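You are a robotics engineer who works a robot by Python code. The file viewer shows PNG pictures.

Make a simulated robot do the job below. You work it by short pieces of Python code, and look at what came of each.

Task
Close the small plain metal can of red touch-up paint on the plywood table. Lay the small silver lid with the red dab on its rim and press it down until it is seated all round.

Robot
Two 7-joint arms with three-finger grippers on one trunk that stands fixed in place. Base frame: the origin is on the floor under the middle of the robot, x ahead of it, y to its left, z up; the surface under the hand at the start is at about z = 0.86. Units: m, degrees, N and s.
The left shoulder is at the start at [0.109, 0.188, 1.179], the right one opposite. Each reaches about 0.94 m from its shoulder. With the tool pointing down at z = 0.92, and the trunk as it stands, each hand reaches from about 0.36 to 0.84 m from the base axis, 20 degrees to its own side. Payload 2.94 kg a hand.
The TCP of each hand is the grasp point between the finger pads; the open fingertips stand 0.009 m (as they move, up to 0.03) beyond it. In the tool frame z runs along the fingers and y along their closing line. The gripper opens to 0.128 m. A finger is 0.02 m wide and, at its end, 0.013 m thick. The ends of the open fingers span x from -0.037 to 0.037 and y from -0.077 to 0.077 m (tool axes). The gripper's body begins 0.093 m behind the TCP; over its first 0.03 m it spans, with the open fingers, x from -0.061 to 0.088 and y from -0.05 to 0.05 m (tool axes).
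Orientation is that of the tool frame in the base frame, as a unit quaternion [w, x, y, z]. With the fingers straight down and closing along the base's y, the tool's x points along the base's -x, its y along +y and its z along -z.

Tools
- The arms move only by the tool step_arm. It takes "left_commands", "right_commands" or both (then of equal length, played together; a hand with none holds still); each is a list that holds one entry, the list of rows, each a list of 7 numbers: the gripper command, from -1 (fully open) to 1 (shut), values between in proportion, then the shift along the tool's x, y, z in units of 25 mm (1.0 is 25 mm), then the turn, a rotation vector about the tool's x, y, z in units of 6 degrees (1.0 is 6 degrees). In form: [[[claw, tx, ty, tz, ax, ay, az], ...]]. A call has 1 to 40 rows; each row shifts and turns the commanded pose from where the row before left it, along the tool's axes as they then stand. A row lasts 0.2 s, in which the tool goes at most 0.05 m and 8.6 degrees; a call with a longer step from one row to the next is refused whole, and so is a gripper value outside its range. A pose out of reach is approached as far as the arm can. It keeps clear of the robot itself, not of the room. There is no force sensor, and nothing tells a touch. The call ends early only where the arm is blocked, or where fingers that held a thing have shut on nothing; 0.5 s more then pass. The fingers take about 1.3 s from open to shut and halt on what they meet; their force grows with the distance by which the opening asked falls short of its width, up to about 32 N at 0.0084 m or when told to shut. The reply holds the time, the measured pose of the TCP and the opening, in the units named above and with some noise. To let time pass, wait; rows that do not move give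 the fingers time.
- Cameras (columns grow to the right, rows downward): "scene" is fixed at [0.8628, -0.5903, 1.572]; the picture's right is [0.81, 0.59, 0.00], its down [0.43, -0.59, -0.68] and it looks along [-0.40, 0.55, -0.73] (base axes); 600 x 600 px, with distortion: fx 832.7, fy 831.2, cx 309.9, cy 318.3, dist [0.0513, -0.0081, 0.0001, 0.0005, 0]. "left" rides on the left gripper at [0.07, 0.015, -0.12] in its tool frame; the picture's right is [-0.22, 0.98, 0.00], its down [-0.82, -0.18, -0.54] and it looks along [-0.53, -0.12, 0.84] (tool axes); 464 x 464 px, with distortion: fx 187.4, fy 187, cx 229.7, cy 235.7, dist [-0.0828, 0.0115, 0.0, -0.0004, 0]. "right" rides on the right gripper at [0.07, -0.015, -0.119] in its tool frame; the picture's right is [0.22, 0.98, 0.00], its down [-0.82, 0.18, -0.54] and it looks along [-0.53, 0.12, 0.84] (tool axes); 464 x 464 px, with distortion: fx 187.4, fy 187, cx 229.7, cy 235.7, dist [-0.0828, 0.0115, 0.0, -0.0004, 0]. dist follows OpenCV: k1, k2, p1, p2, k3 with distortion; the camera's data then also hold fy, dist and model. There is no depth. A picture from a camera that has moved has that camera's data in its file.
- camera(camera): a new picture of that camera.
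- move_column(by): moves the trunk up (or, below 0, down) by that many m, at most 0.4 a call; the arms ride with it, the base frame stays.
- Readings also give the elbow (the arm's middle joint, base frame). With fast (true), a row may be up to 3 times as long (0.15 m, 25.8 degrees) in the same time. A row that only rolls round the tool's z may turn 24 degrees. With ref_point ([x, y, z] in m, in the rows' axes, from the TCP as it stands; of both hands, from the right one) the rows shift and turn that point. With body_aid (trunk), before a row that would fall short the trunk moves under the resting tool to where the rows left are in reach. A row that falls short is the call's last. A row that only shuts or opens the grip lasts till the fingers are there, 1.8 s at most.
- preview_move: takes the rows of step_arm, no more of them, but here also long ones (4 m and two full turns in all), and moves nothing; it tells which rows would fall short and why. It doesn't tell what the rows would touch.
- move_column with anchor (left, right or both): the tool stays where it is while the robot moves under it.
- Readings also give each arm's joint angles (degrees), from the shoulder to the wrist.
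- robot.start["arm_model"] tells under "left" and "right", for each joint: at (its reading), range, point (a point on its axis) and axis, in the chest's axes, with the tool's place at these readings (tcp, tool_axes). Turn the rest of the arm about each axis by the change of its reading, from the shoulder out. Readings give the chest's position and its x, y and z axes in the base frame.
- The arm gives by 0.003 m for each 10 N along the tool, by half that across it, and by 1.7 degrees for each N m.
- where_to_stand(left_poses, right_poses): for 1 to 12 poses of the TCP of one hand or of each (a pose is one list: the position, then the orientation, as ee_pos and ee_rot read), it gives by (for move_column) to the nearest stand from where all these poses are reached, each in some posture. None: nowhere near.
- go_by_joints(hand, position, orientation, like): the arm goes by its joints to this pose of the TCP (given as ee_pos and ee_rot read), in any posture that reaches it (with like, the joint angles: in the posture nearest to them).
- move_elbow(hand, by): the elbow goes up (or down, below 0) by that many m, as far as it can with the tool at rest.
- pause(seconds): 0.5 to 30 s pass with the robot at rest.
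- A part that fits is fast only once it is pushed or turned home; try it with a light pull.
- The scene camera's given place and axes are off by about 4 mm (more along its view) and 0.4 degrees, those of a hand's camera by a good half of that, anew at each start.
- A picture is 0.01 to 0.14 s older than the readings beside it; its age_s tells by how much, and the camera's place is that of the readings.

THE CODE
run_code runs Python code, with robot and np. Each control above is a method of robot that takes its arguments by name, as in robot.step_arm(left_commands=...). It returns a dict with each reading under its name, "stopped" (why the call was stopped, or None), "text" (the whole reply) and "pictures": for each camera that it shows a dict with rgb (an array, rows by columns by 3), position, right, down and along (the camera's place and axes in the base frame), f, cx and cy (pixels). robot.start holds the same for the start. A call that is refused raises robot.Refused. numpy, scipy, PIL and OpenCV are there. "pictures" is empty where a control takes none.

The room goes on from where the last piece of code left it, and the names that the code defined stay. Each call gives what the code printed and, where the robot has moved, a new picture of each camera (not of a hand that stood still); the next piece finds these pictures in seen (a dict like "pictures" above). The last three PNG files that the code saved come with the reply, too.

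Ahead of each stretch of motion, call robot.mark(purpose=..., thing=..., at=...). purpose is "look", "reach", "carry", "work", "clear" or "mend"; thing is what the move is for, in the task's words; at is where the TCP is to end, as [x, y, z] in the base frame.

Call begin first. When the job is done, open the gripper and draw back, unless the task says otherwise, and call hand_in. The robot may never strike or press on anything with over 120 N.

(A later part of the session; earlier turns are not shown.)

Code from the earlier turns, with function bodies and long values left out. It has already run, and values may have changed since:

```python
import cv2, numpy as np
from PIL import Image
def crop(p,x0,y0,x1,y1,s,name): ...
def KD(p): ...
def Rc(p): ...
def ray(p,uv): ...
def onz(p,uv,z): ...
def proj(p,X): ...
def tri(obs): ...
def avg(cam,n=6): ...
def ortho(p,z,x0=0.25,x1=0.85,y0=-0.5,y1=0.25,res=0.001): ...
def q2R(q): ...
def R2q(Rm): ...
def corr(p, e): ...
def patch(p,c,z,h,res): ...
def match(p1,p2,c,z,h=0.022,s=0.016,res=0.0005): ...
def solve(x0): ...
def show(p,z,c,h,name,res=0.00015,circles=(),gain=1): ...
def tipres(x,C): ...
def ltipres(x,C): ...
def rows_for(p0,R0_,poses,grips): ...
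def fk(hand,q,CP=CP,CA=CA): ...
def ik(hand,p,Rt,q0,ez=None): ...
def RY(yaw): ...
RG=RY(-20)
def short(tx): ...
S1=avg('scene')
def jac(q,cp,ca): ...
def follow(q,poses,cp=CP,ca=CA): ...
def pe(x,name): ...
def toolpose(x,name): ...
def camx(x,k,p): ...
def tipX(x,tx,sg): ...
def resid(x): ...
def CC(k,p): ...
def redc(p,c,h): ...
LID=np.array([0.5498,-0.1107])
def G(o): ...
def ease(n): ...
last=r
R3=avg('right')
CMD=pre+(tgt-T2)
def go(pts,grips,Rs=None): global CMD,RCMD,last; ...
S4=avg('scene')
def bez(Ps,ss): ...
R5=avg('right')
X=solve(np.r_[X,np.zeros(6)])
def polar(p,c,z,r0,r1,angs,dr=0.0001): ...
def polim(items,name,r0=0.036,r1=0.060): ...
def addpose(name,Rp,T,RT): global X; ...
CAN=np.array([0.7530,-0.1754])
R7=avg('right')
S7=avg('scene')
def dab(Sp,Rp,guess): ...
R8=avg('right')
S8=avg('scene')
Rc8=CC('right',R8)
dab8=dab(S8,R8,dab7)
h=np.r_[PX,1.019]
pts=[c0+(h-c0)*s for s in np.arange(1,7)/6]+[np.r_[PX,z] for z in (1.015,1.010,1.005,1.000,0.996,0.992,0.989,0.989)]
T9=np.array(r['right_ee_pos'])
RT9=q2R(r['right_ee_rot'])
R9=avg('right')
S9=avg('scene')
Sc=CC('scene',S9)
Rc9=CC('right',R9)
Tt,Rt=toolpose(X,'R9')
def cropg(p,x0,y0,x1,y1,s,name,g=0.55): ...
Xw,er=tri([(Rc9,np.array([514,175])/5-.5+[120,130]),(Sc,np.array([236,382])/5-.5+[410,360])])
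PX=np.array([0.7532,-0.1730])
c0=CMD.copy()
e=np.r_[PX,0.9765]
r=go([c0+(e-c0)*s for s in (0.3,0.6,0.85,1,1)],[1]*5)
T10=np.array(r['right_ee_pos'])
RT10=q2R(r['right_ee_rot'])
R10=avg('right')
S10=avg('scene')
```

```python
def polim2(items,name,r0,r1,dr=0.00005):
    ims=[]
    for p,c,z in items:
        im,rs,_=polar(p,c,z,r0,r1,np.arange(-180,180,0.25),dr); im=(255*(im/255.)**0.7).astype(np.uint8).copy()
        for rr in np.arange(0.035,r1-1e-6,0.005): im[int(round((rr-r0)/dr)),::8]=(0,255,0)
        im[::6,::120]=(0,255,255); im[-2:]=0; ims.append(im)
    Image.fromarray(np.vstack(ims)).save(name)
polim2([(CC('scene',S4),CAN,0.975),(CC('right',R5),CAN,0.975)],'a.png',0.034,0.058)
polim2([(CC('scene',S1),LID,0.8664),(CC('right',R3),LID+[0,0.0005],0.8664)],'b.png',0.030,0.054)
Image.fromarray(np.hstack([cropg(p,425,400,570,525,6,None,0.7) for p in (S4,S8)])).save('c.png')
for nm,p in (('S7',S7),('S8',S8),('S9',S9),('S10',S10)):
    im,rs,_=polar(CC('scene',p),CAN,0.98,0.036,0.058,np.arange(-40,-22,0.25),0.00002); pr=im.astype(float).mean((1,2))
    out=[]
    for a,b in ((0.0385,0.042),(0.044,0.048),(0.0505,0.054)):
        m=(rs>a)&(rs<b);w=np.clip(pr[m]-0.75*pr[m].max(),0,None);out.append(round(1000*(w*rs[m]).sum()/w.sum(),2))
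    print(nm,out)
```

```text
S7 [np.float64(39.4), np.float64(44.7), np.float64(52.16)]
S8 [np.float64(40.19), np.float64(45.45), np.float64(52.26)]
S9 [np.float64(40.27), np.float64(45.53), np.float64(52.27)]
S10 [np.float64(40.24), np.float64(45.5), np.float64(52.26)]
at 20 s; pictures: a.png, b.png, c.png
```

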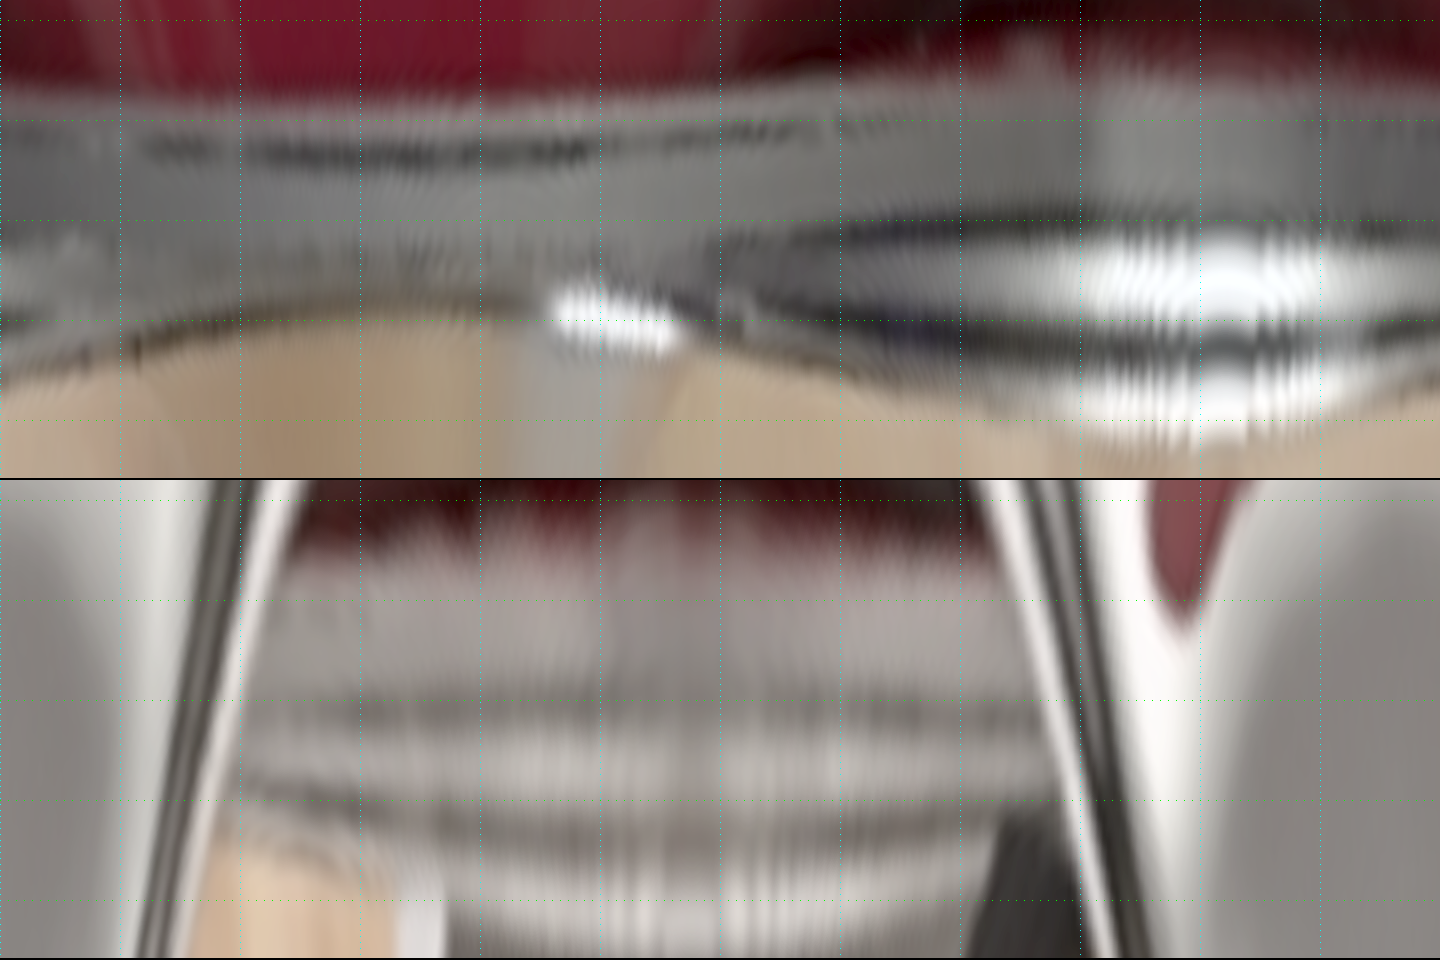

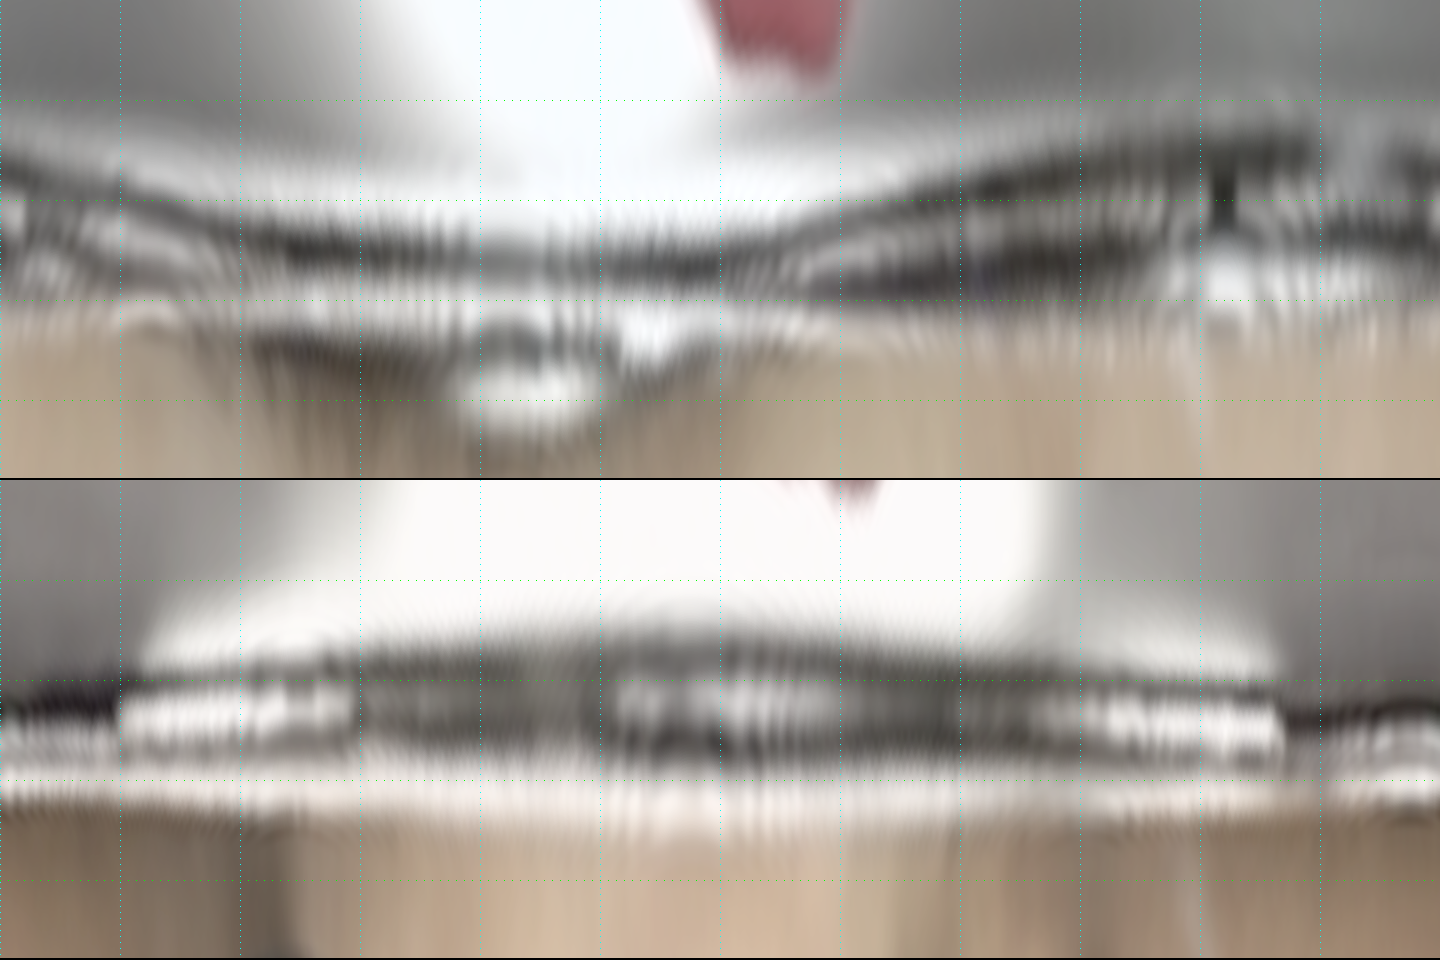

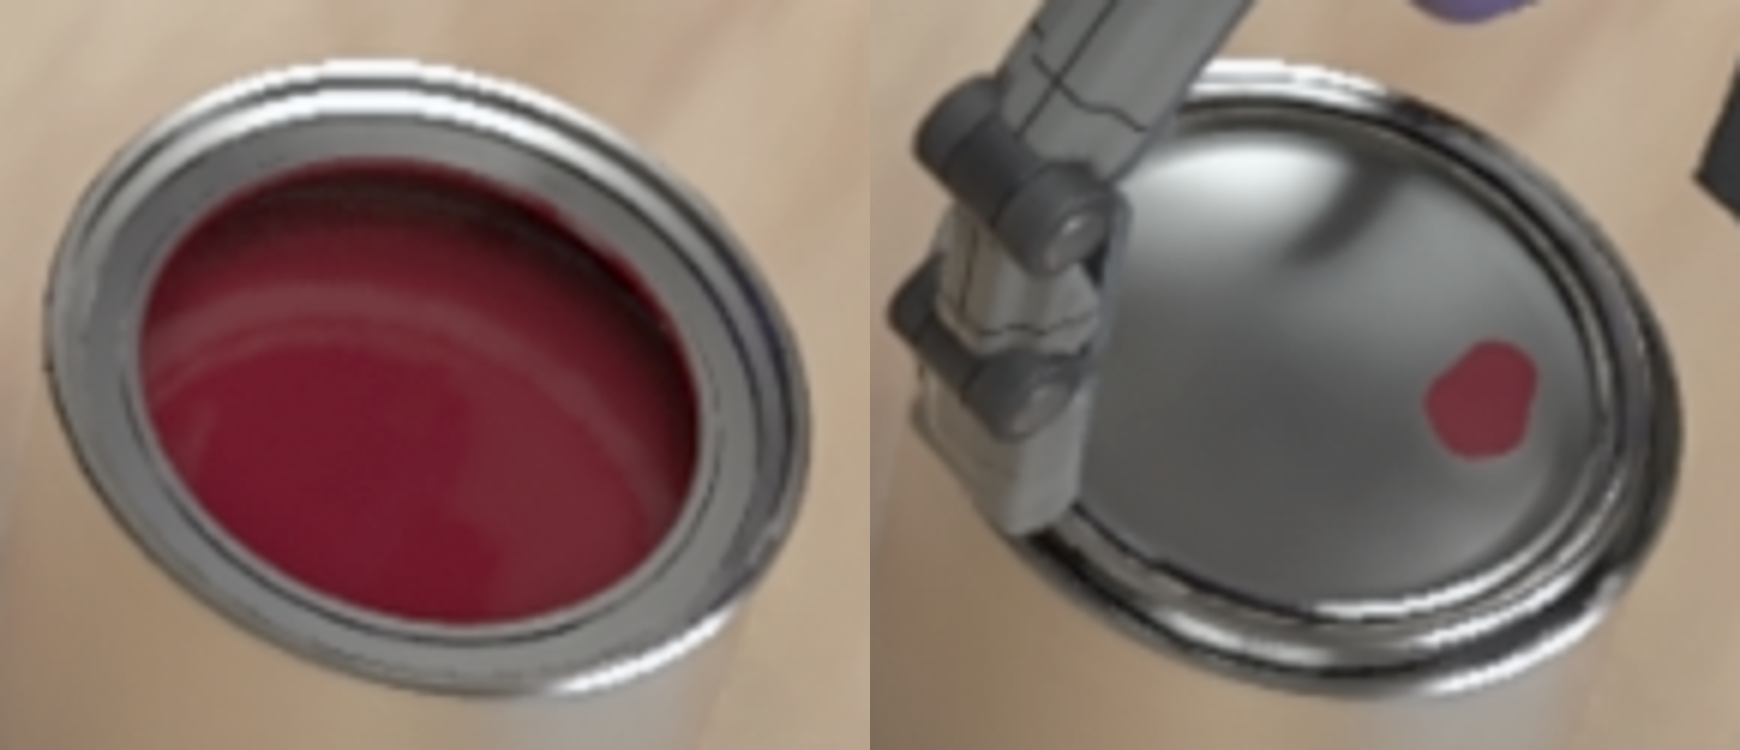

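```python
print(last['left_ee_pos'])
def hl(p):
    im,rs,_=polar(CC('scene',p),CAN,0.98,0.036,0.058,np.arange(-40,-22,0.25),0.00002); pr=im.astype(float).mean((1,2))
    out=[]
    for a,b in ((0.0385,0.043),(0.044,0.049),(0.0505,0.054)):
        m=(rs>a)&(rs<b);w=np.clip(pr[m]-0.75*pr[m].max(),0,None);out.append(float(round(1000*(w*rs[m]).sum()/w.sum(),2)))
    return out
c0=CMD.copy();e=np.array([0.7534,-0.1722,0.9705])
robot.mark(purpose='work',thing='small silver lid with the red dab',at=[0.7534,-0.172,0.993])
r=go([c0+(e-c0)*s for s in (0.35,0.7,1,1)],[1]*4)
T11=np.array(r['right_ee_pos']);RT11=q2R(r['right_ee_rot'])
print('force at most',(T11[2]-CMD[2])/0.0003, r['left_ee_pos'])
R11=avg('right');S11=avg('scene')
print(hl(S10),hl(S11))
Image.fromarray(np.hstack([cropg(p,425,380,570,525,5,None,0.7) for p in (S10,S11)])).save('a.png')
Image.fromarray(np.hstack([cropg(p,155,130,300,275,5,None,0.7) for p in (R10,R11)])).save('c.png')
```

```text
[0.6489, 0.0843, 1.2537]
stopped None
t: 20.8
right_ee_pos: [0.7534, -0.1698, 0.9955]
right_ee_rot: [0.004, 0.174, 0.985, 0.001]
right_opening: 0.0
right_joint angles: [96.6, 37.4, -56.9, 41.2, -105.0, 91.5, -137.5]
right_elbow: [0.4343, -0.2721, 1.2307]
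right joints allow a turn about the tool's z of: [310.0, -30.0]
trunk travel left (down, up): [-0.474, 0.073]
chest position: [0.03, -0.0004, 1.2696]
chest axes: [[0.9331, -0.0003, -0.3597], [0.0, 1.0, -0.0009], [0.3597, 0.0009, 0.9331]]
cmd [ 0.7534 -0.1722  0.9705]
force at most 83.33333333333341 [0.6492, 0.0852, 1.2537]
right pos sd [0. 0. 0.] [0. 0. 0.]
scene pos sd [0. 0. 0.] [0. 0. 0.]
[40.24, 45.5, 52.26] [40.13, 45.43, 52.26]
at 21 s; pictures: scene, a.png, c.png
```

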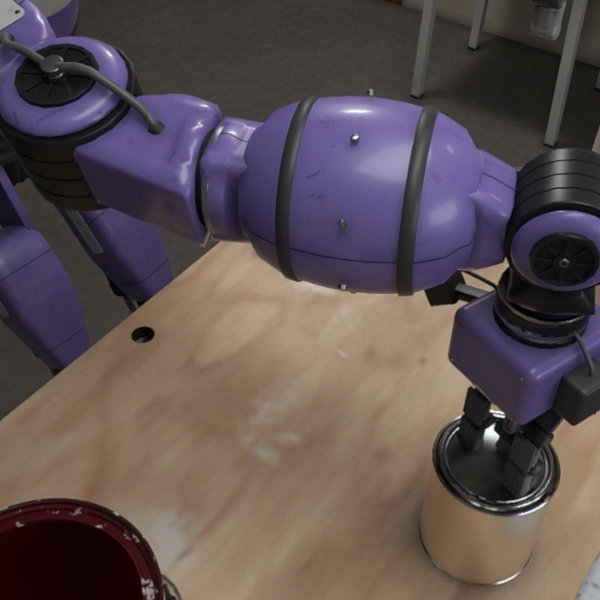

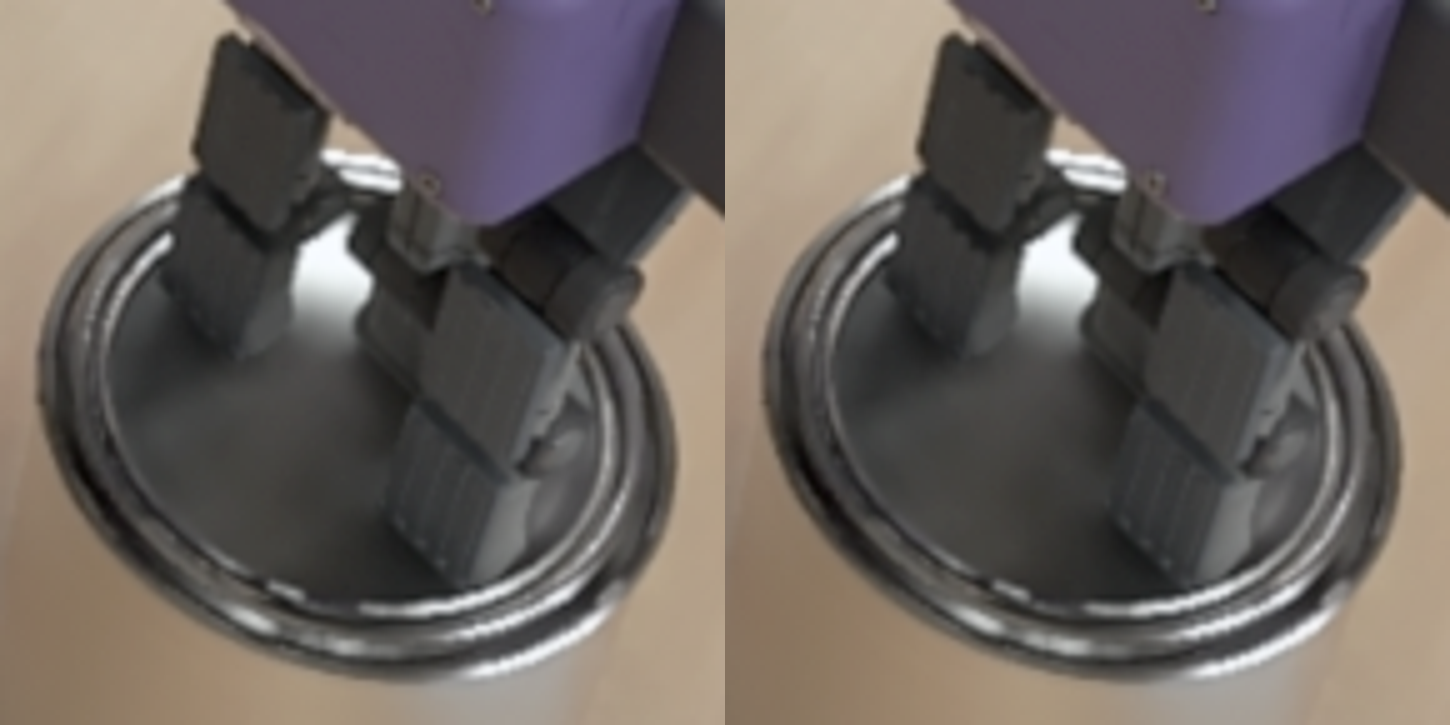

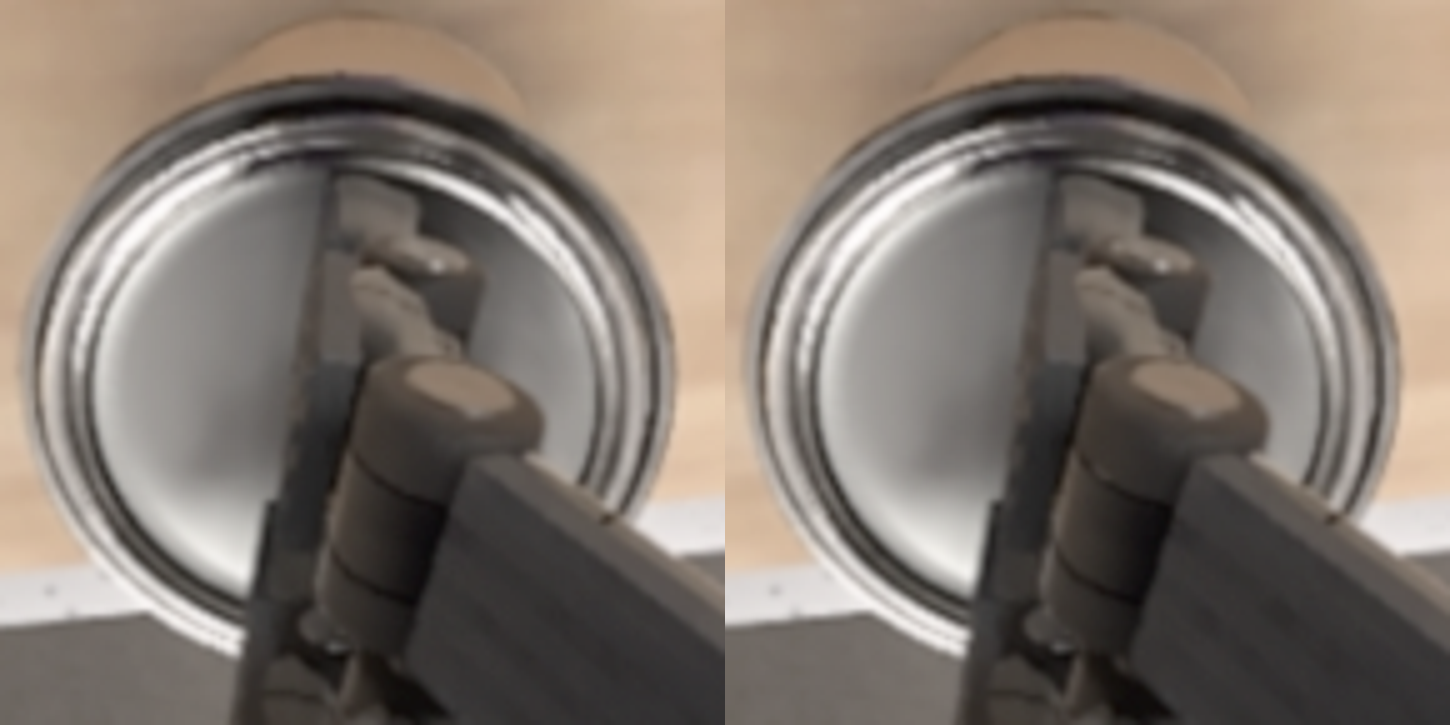

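```python
c0=CMD.copy()
GX=np.array([0.7538,-0.1757])
zs=[0.979,0.990,1.001,1.012,1.019,1.021,1.021,1.020,1.017,1.012,1.007,1.0042,1.0042]
fr=[0,0,0.15,0.5,0.85,1,1,1,1,1,1,1,1]
gr=[1,1,1]+[G(.102)]*9+[G(.087)]
pts=[np.r_[c0[:2]+(GX-c0[:2])*f,z] for f,z in zip(fr,zs)]
print(robot.preview_move(right_commands=[rows_for(CMD,RG,[(p,RG) for p in pts],gr)])['text'])
robot.mark(purpose='work',thing='small silver lid with the red dab',at=[float(GX[0]),float(GX[1]),1.006])
r=go(pts[:10],gr[:10])
T12=np.array(r['right_ee_pos']);RT12=q2R(r['right_ee_rot'])
R12=avg('right');S12=avg('scene')
addpose('R12',R12,T12,RT12)
dab12=dab(S12,R12,dab8);print(hl(S8),hl(S12))
Image.fromarray(np.hstack([cropg(p,425,380,570,525,5,None,0.7) for p in (S8,S12)])).save('a.png')
polim([(CC('scene',S8),CAN,0.98),(CC('scene',S12),CAN,0.98),(CC('right',R8),CAN,0.98),(CC('right',R12),CAN,0.98)],'b.png')
```

```text
every row is in reach
stopped None
t: 23.8
right_ee_pos: [0.7531, -0.1754, 1.0113]
right_ee_rot: [0.0, 0.175, 0.985, -0.001]
right_opening: 0.1018
right_joint angles: [97.4, 39.4, -57.0, 43.9, -104.2, 93.3, -136.3]
right_elbow: [0.4342, -0.2813, 1.2354]
right joints allow a turn about the tool's z of: [310.0, -30.0]
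trunk travel left (down, up): [-0.474, 0.073]
chest position: [0.0347, 0.0005, 1.2684]
chest axes: [[0.9316, 0.0, -0.3634], [0.0, 1.0, 0.0], [0.3634, 0.0, 0.9316]]
cmd [ 0.7538 -0.1757  1.012 ]
right pos sd [0. 0. 0.] [0. 0. 0.]
scene pos sd [0. 0. 0.] [0. 0. 0.]
matches 4 table 0.8594 TCP [ 0.7534 -0.1758  1.0115]
dab [ 0.7772 -0.163   0.9771] [528.34 465.75] [247.36 227.84] [array([ 0.1, -0.1]), array([-0.1, -0.1])] lid c [ 0.753  -0.1725  0.9817]
[40.12, 45.37, 52.18] [40.91, 46.16, 52.22]
at 24 s; pictures: scene, right, left, a.png, b.png
```

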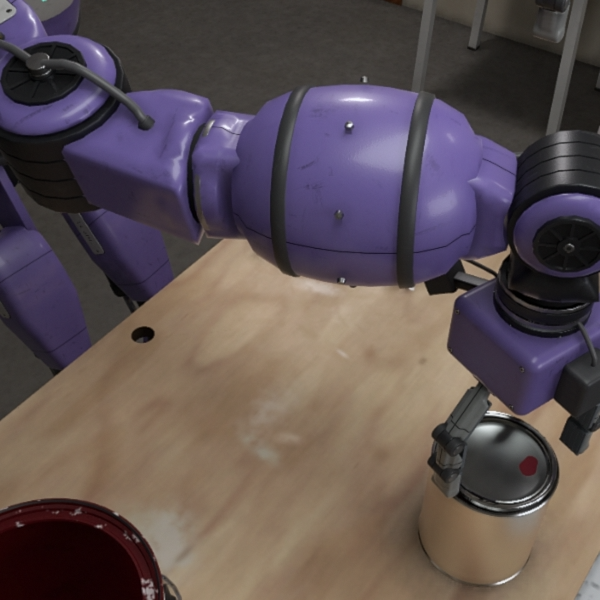

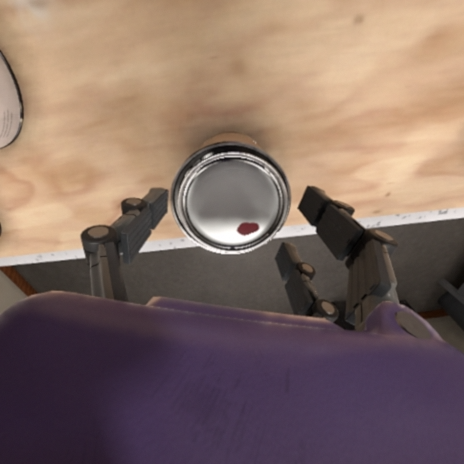

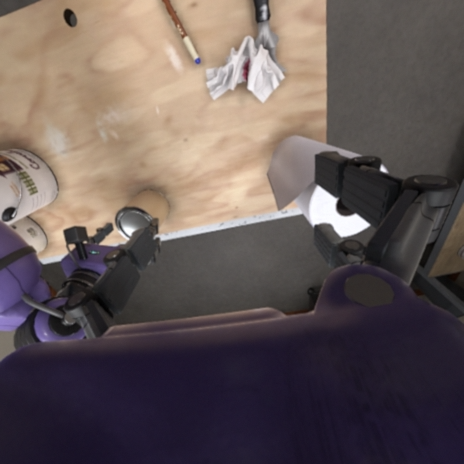

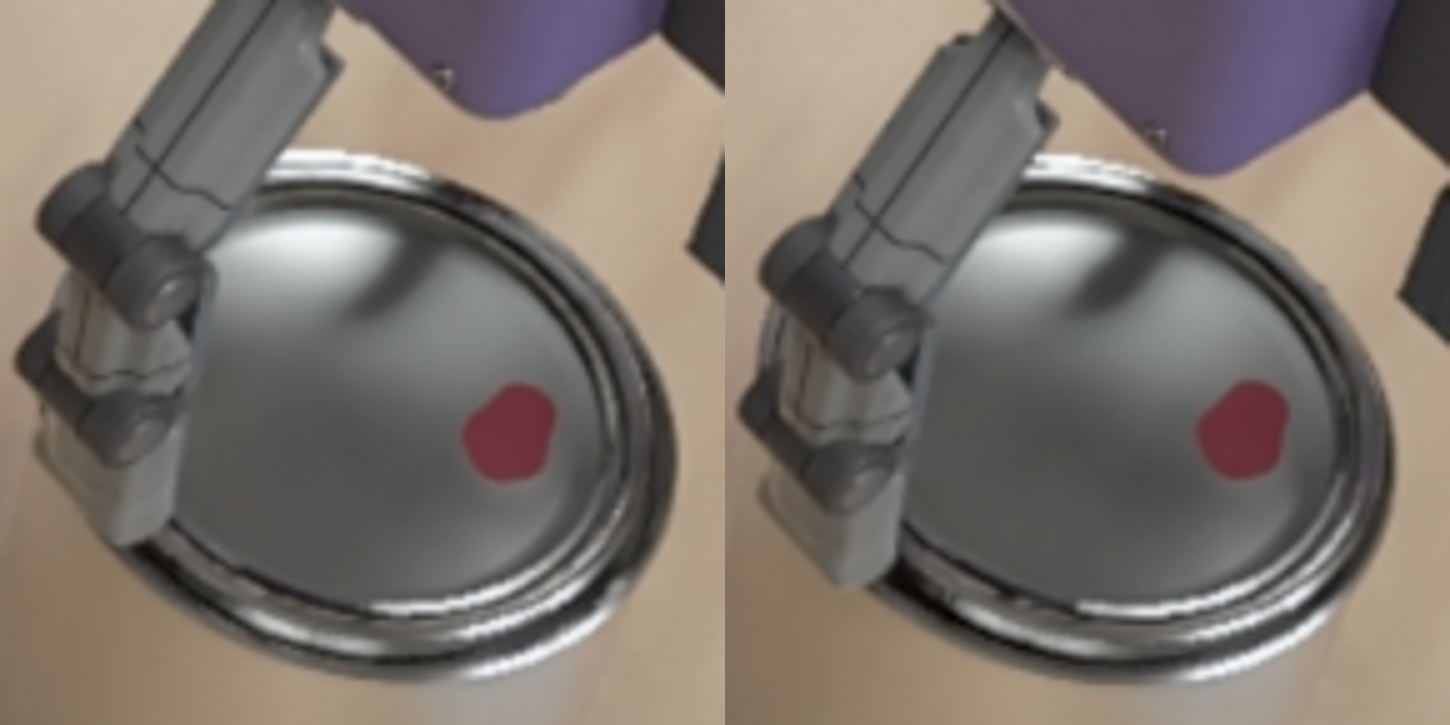

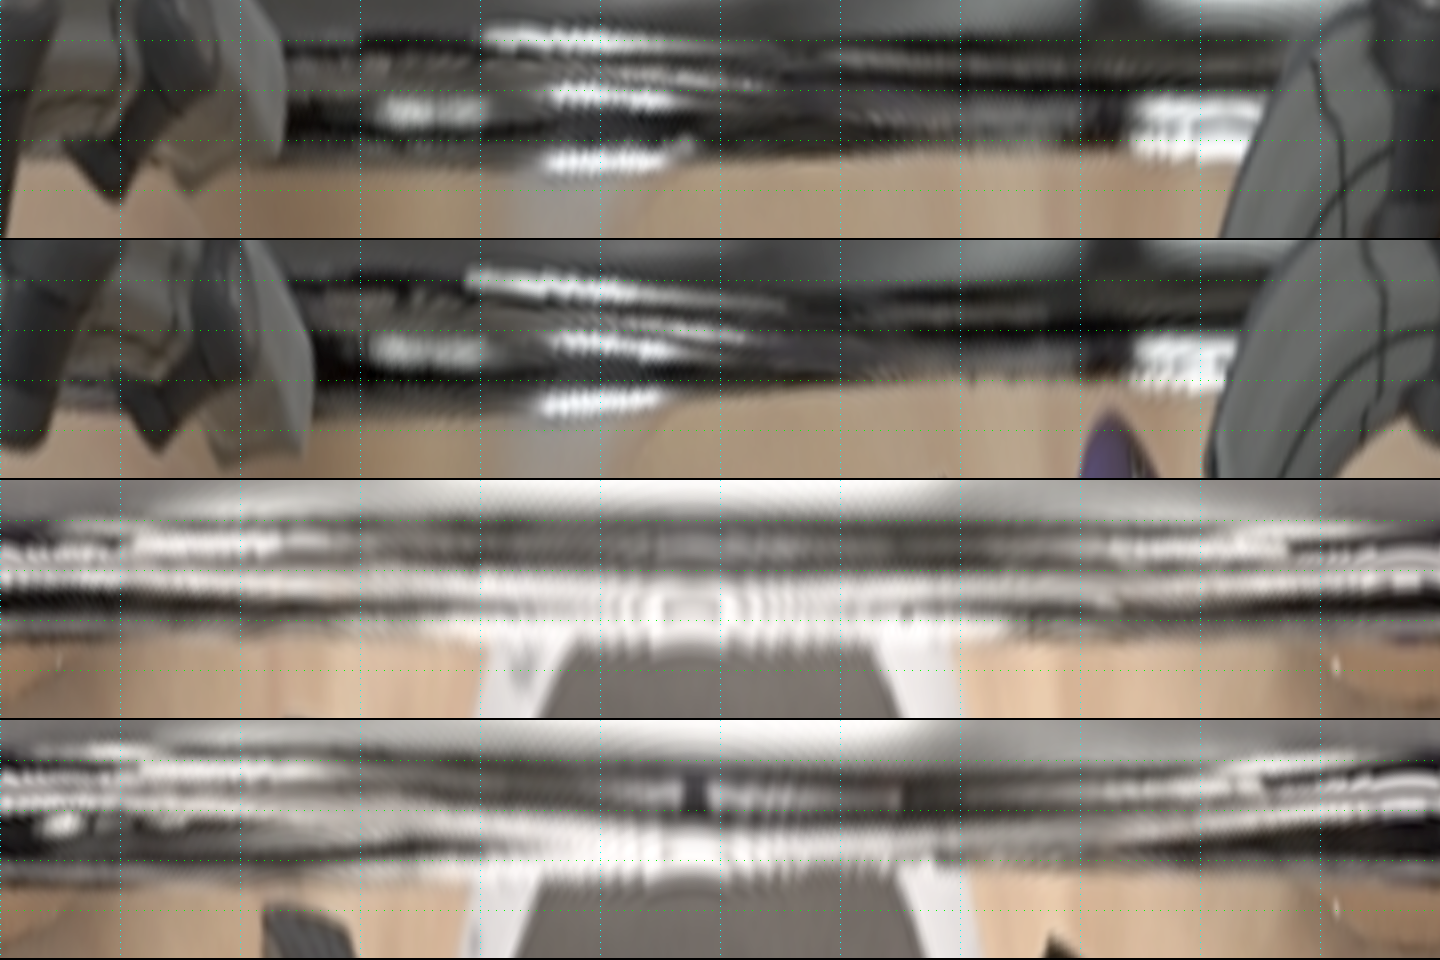

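```python
L12=avg('left')
Image.fromarray(np.hstack([cropg(p,410,400,570,600,4,None,0.8) for p in (S8,S11,S12)])).save('a.png')
Image.fromarray(np.hstack([show(p,0.981,CAN,0.06,None,0.00015,[(CAN[0],CAN[1],0.052),(CAN[0],CAN[1],0.0468)],1.0) for p in (CC('right',R8),CC('right',R12))])).save('b.png')
polim([(CC('scene',S8),CAN,0.8605),(CC('scene',S11),CAN,0.8605),(CC('scene',S12),CAN,0.8605),(CC('left',L12),CAN,0.98)],'c.png')
```

```text
left pos sd [0. 0. 0.] [0. 0. 0.]
at 24 s; pictures: a.png, b.png, c.png
```

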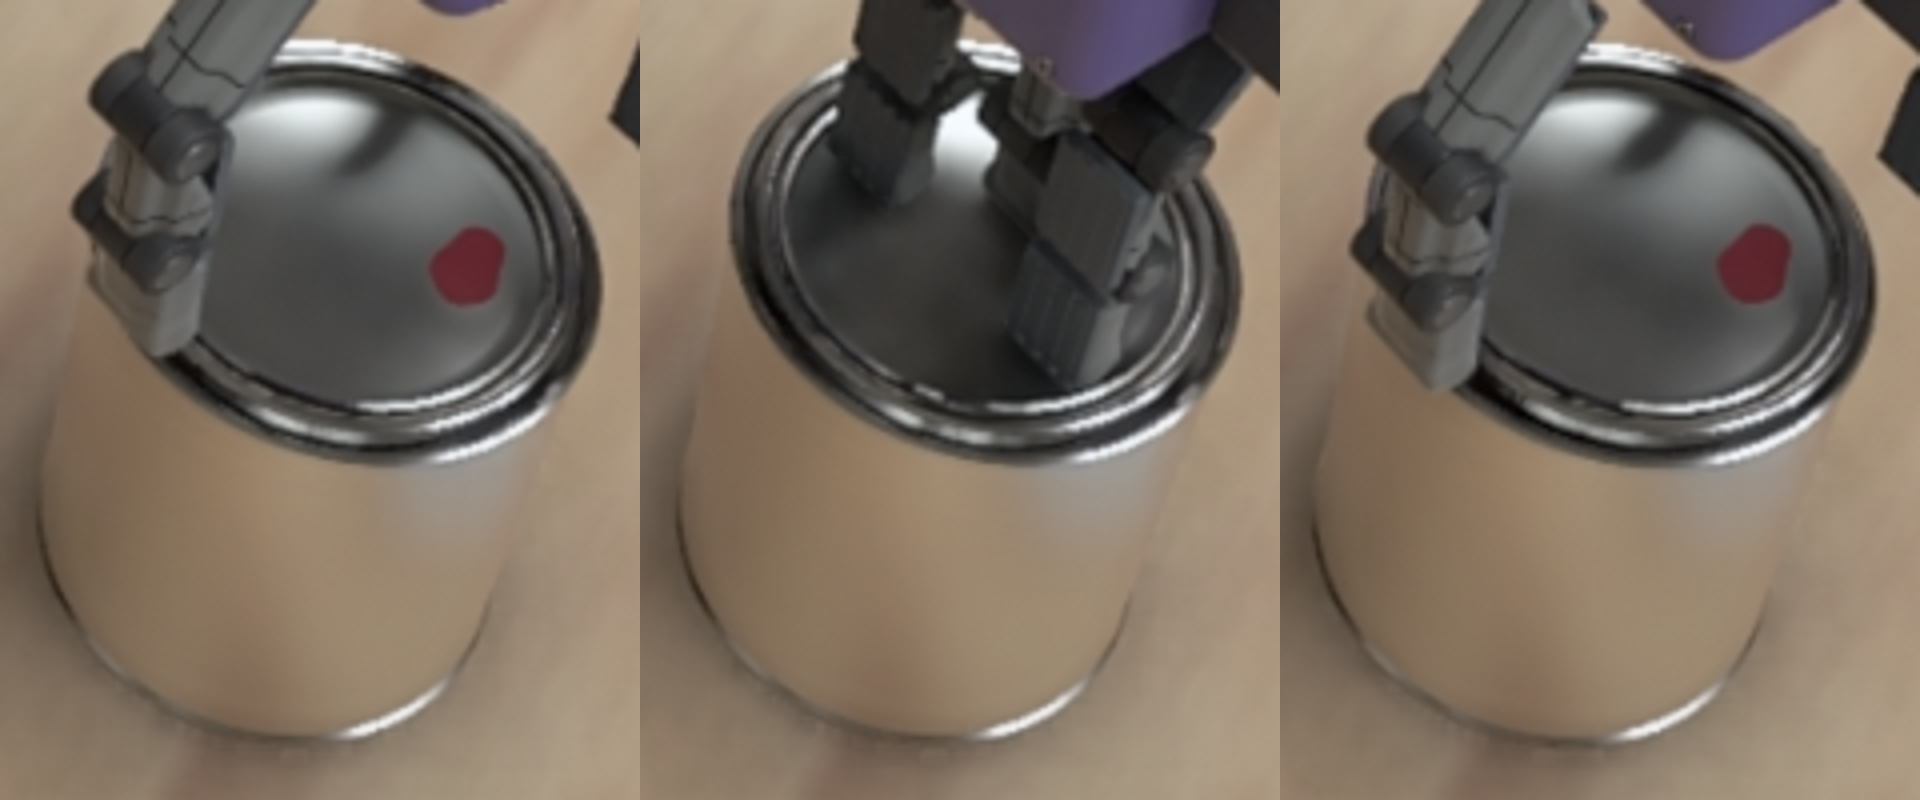

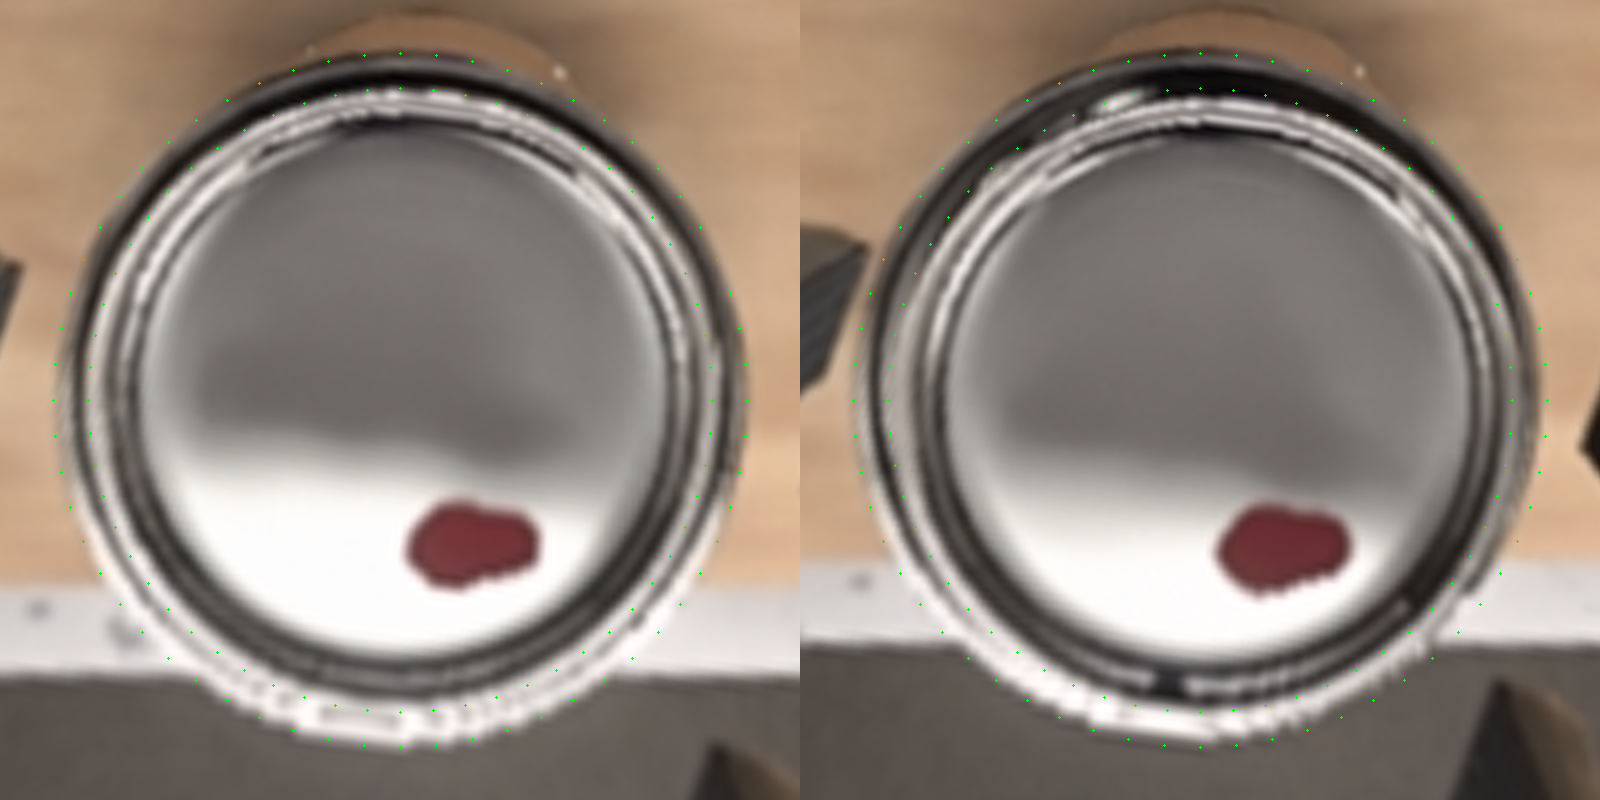

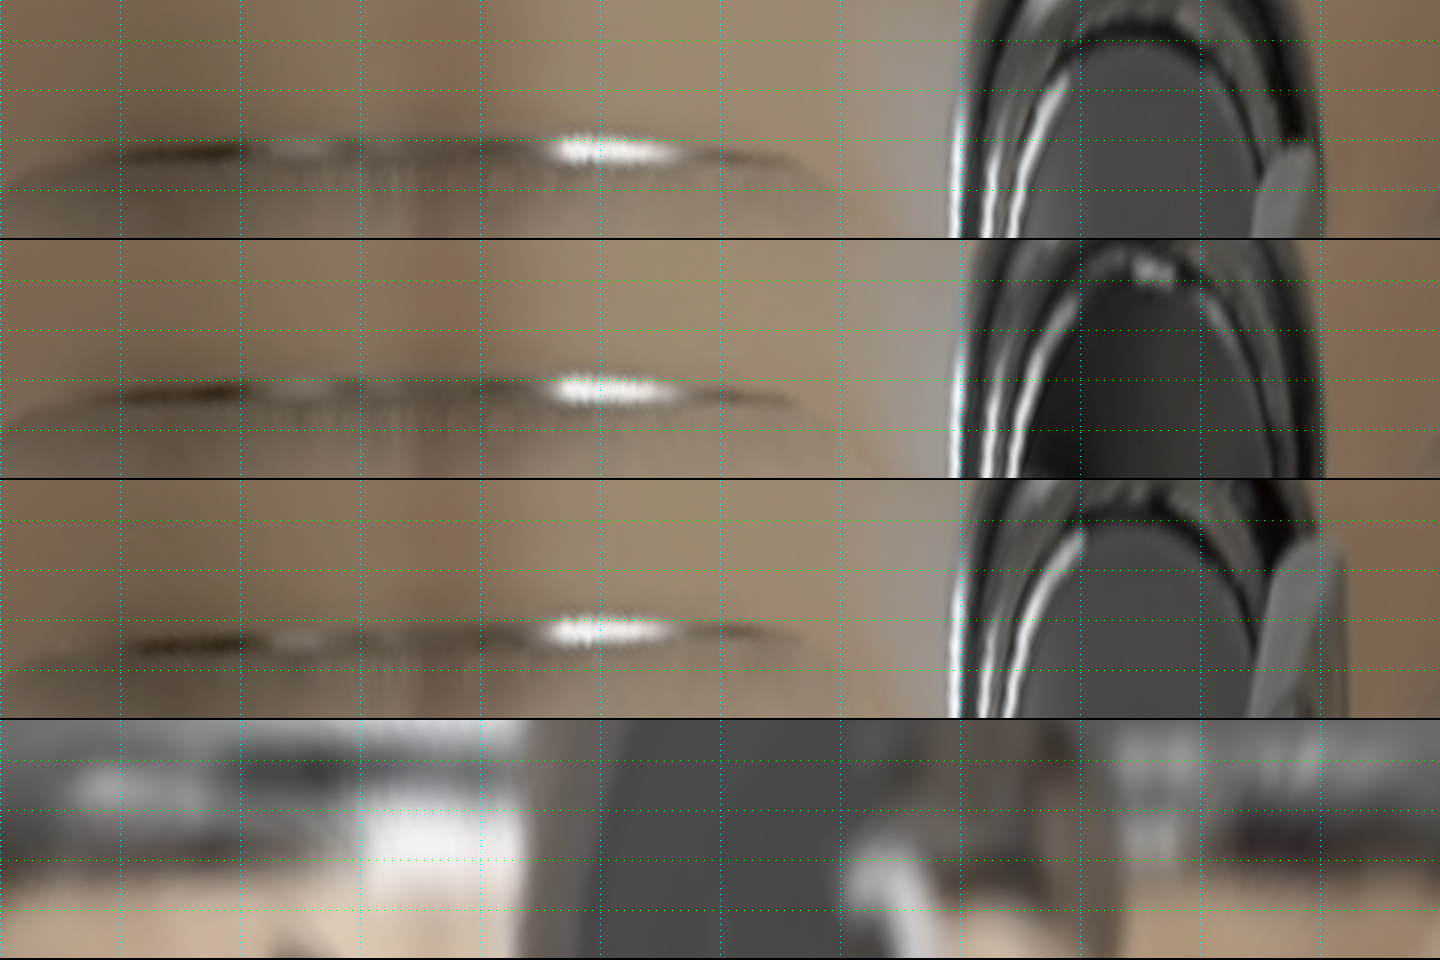

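```python
addpose('R11',R11,T11,RT11)
def polim3(items,name,r0=0.035,r1=0.055,dr=0.00008,g=0.8):
    ims=[]
    for p,c,z in items:
        im,rs,_=polar(p,c,z,r0,r1,np.arange(-180,180,0.25),dr); im=(255*(im/255.)**g).astype(np.uint8).copy()
        for rr in np.arange(0.04,r1-1e-6,0.005): im[int(round((rr-r0)/dr)),::8]=(0,255,0)
        im[::6,::120]=(0,255,255); im[-2:]=0; ims.append(im)
    Image.fromarray(np.vstack(ims)).save(name)
polim3([(CC('right',R7),CAN,0.9849),(CC('right',R8),CAN,0.9826),(CC('right',R11),CAN,0.9826),(CC('right',R12),CAN+[.0009,.0014],0.9826)],'a.png',g=1)
polim3([(CC('scene',S7),CAN,0.9849),(CC('scene',S8),CAN,0.9826),(CC('scene',S11),CAN,0.9826),(CC('scene',S12),CAN+[.0009,.0014],0.9826)],'b.png',g=0.55)
```

```text
matches 4 table 0.8594 TCP [ 0.7532 -0.1694  0.9952]
at 24 s; pictures: a.png, b.png
```

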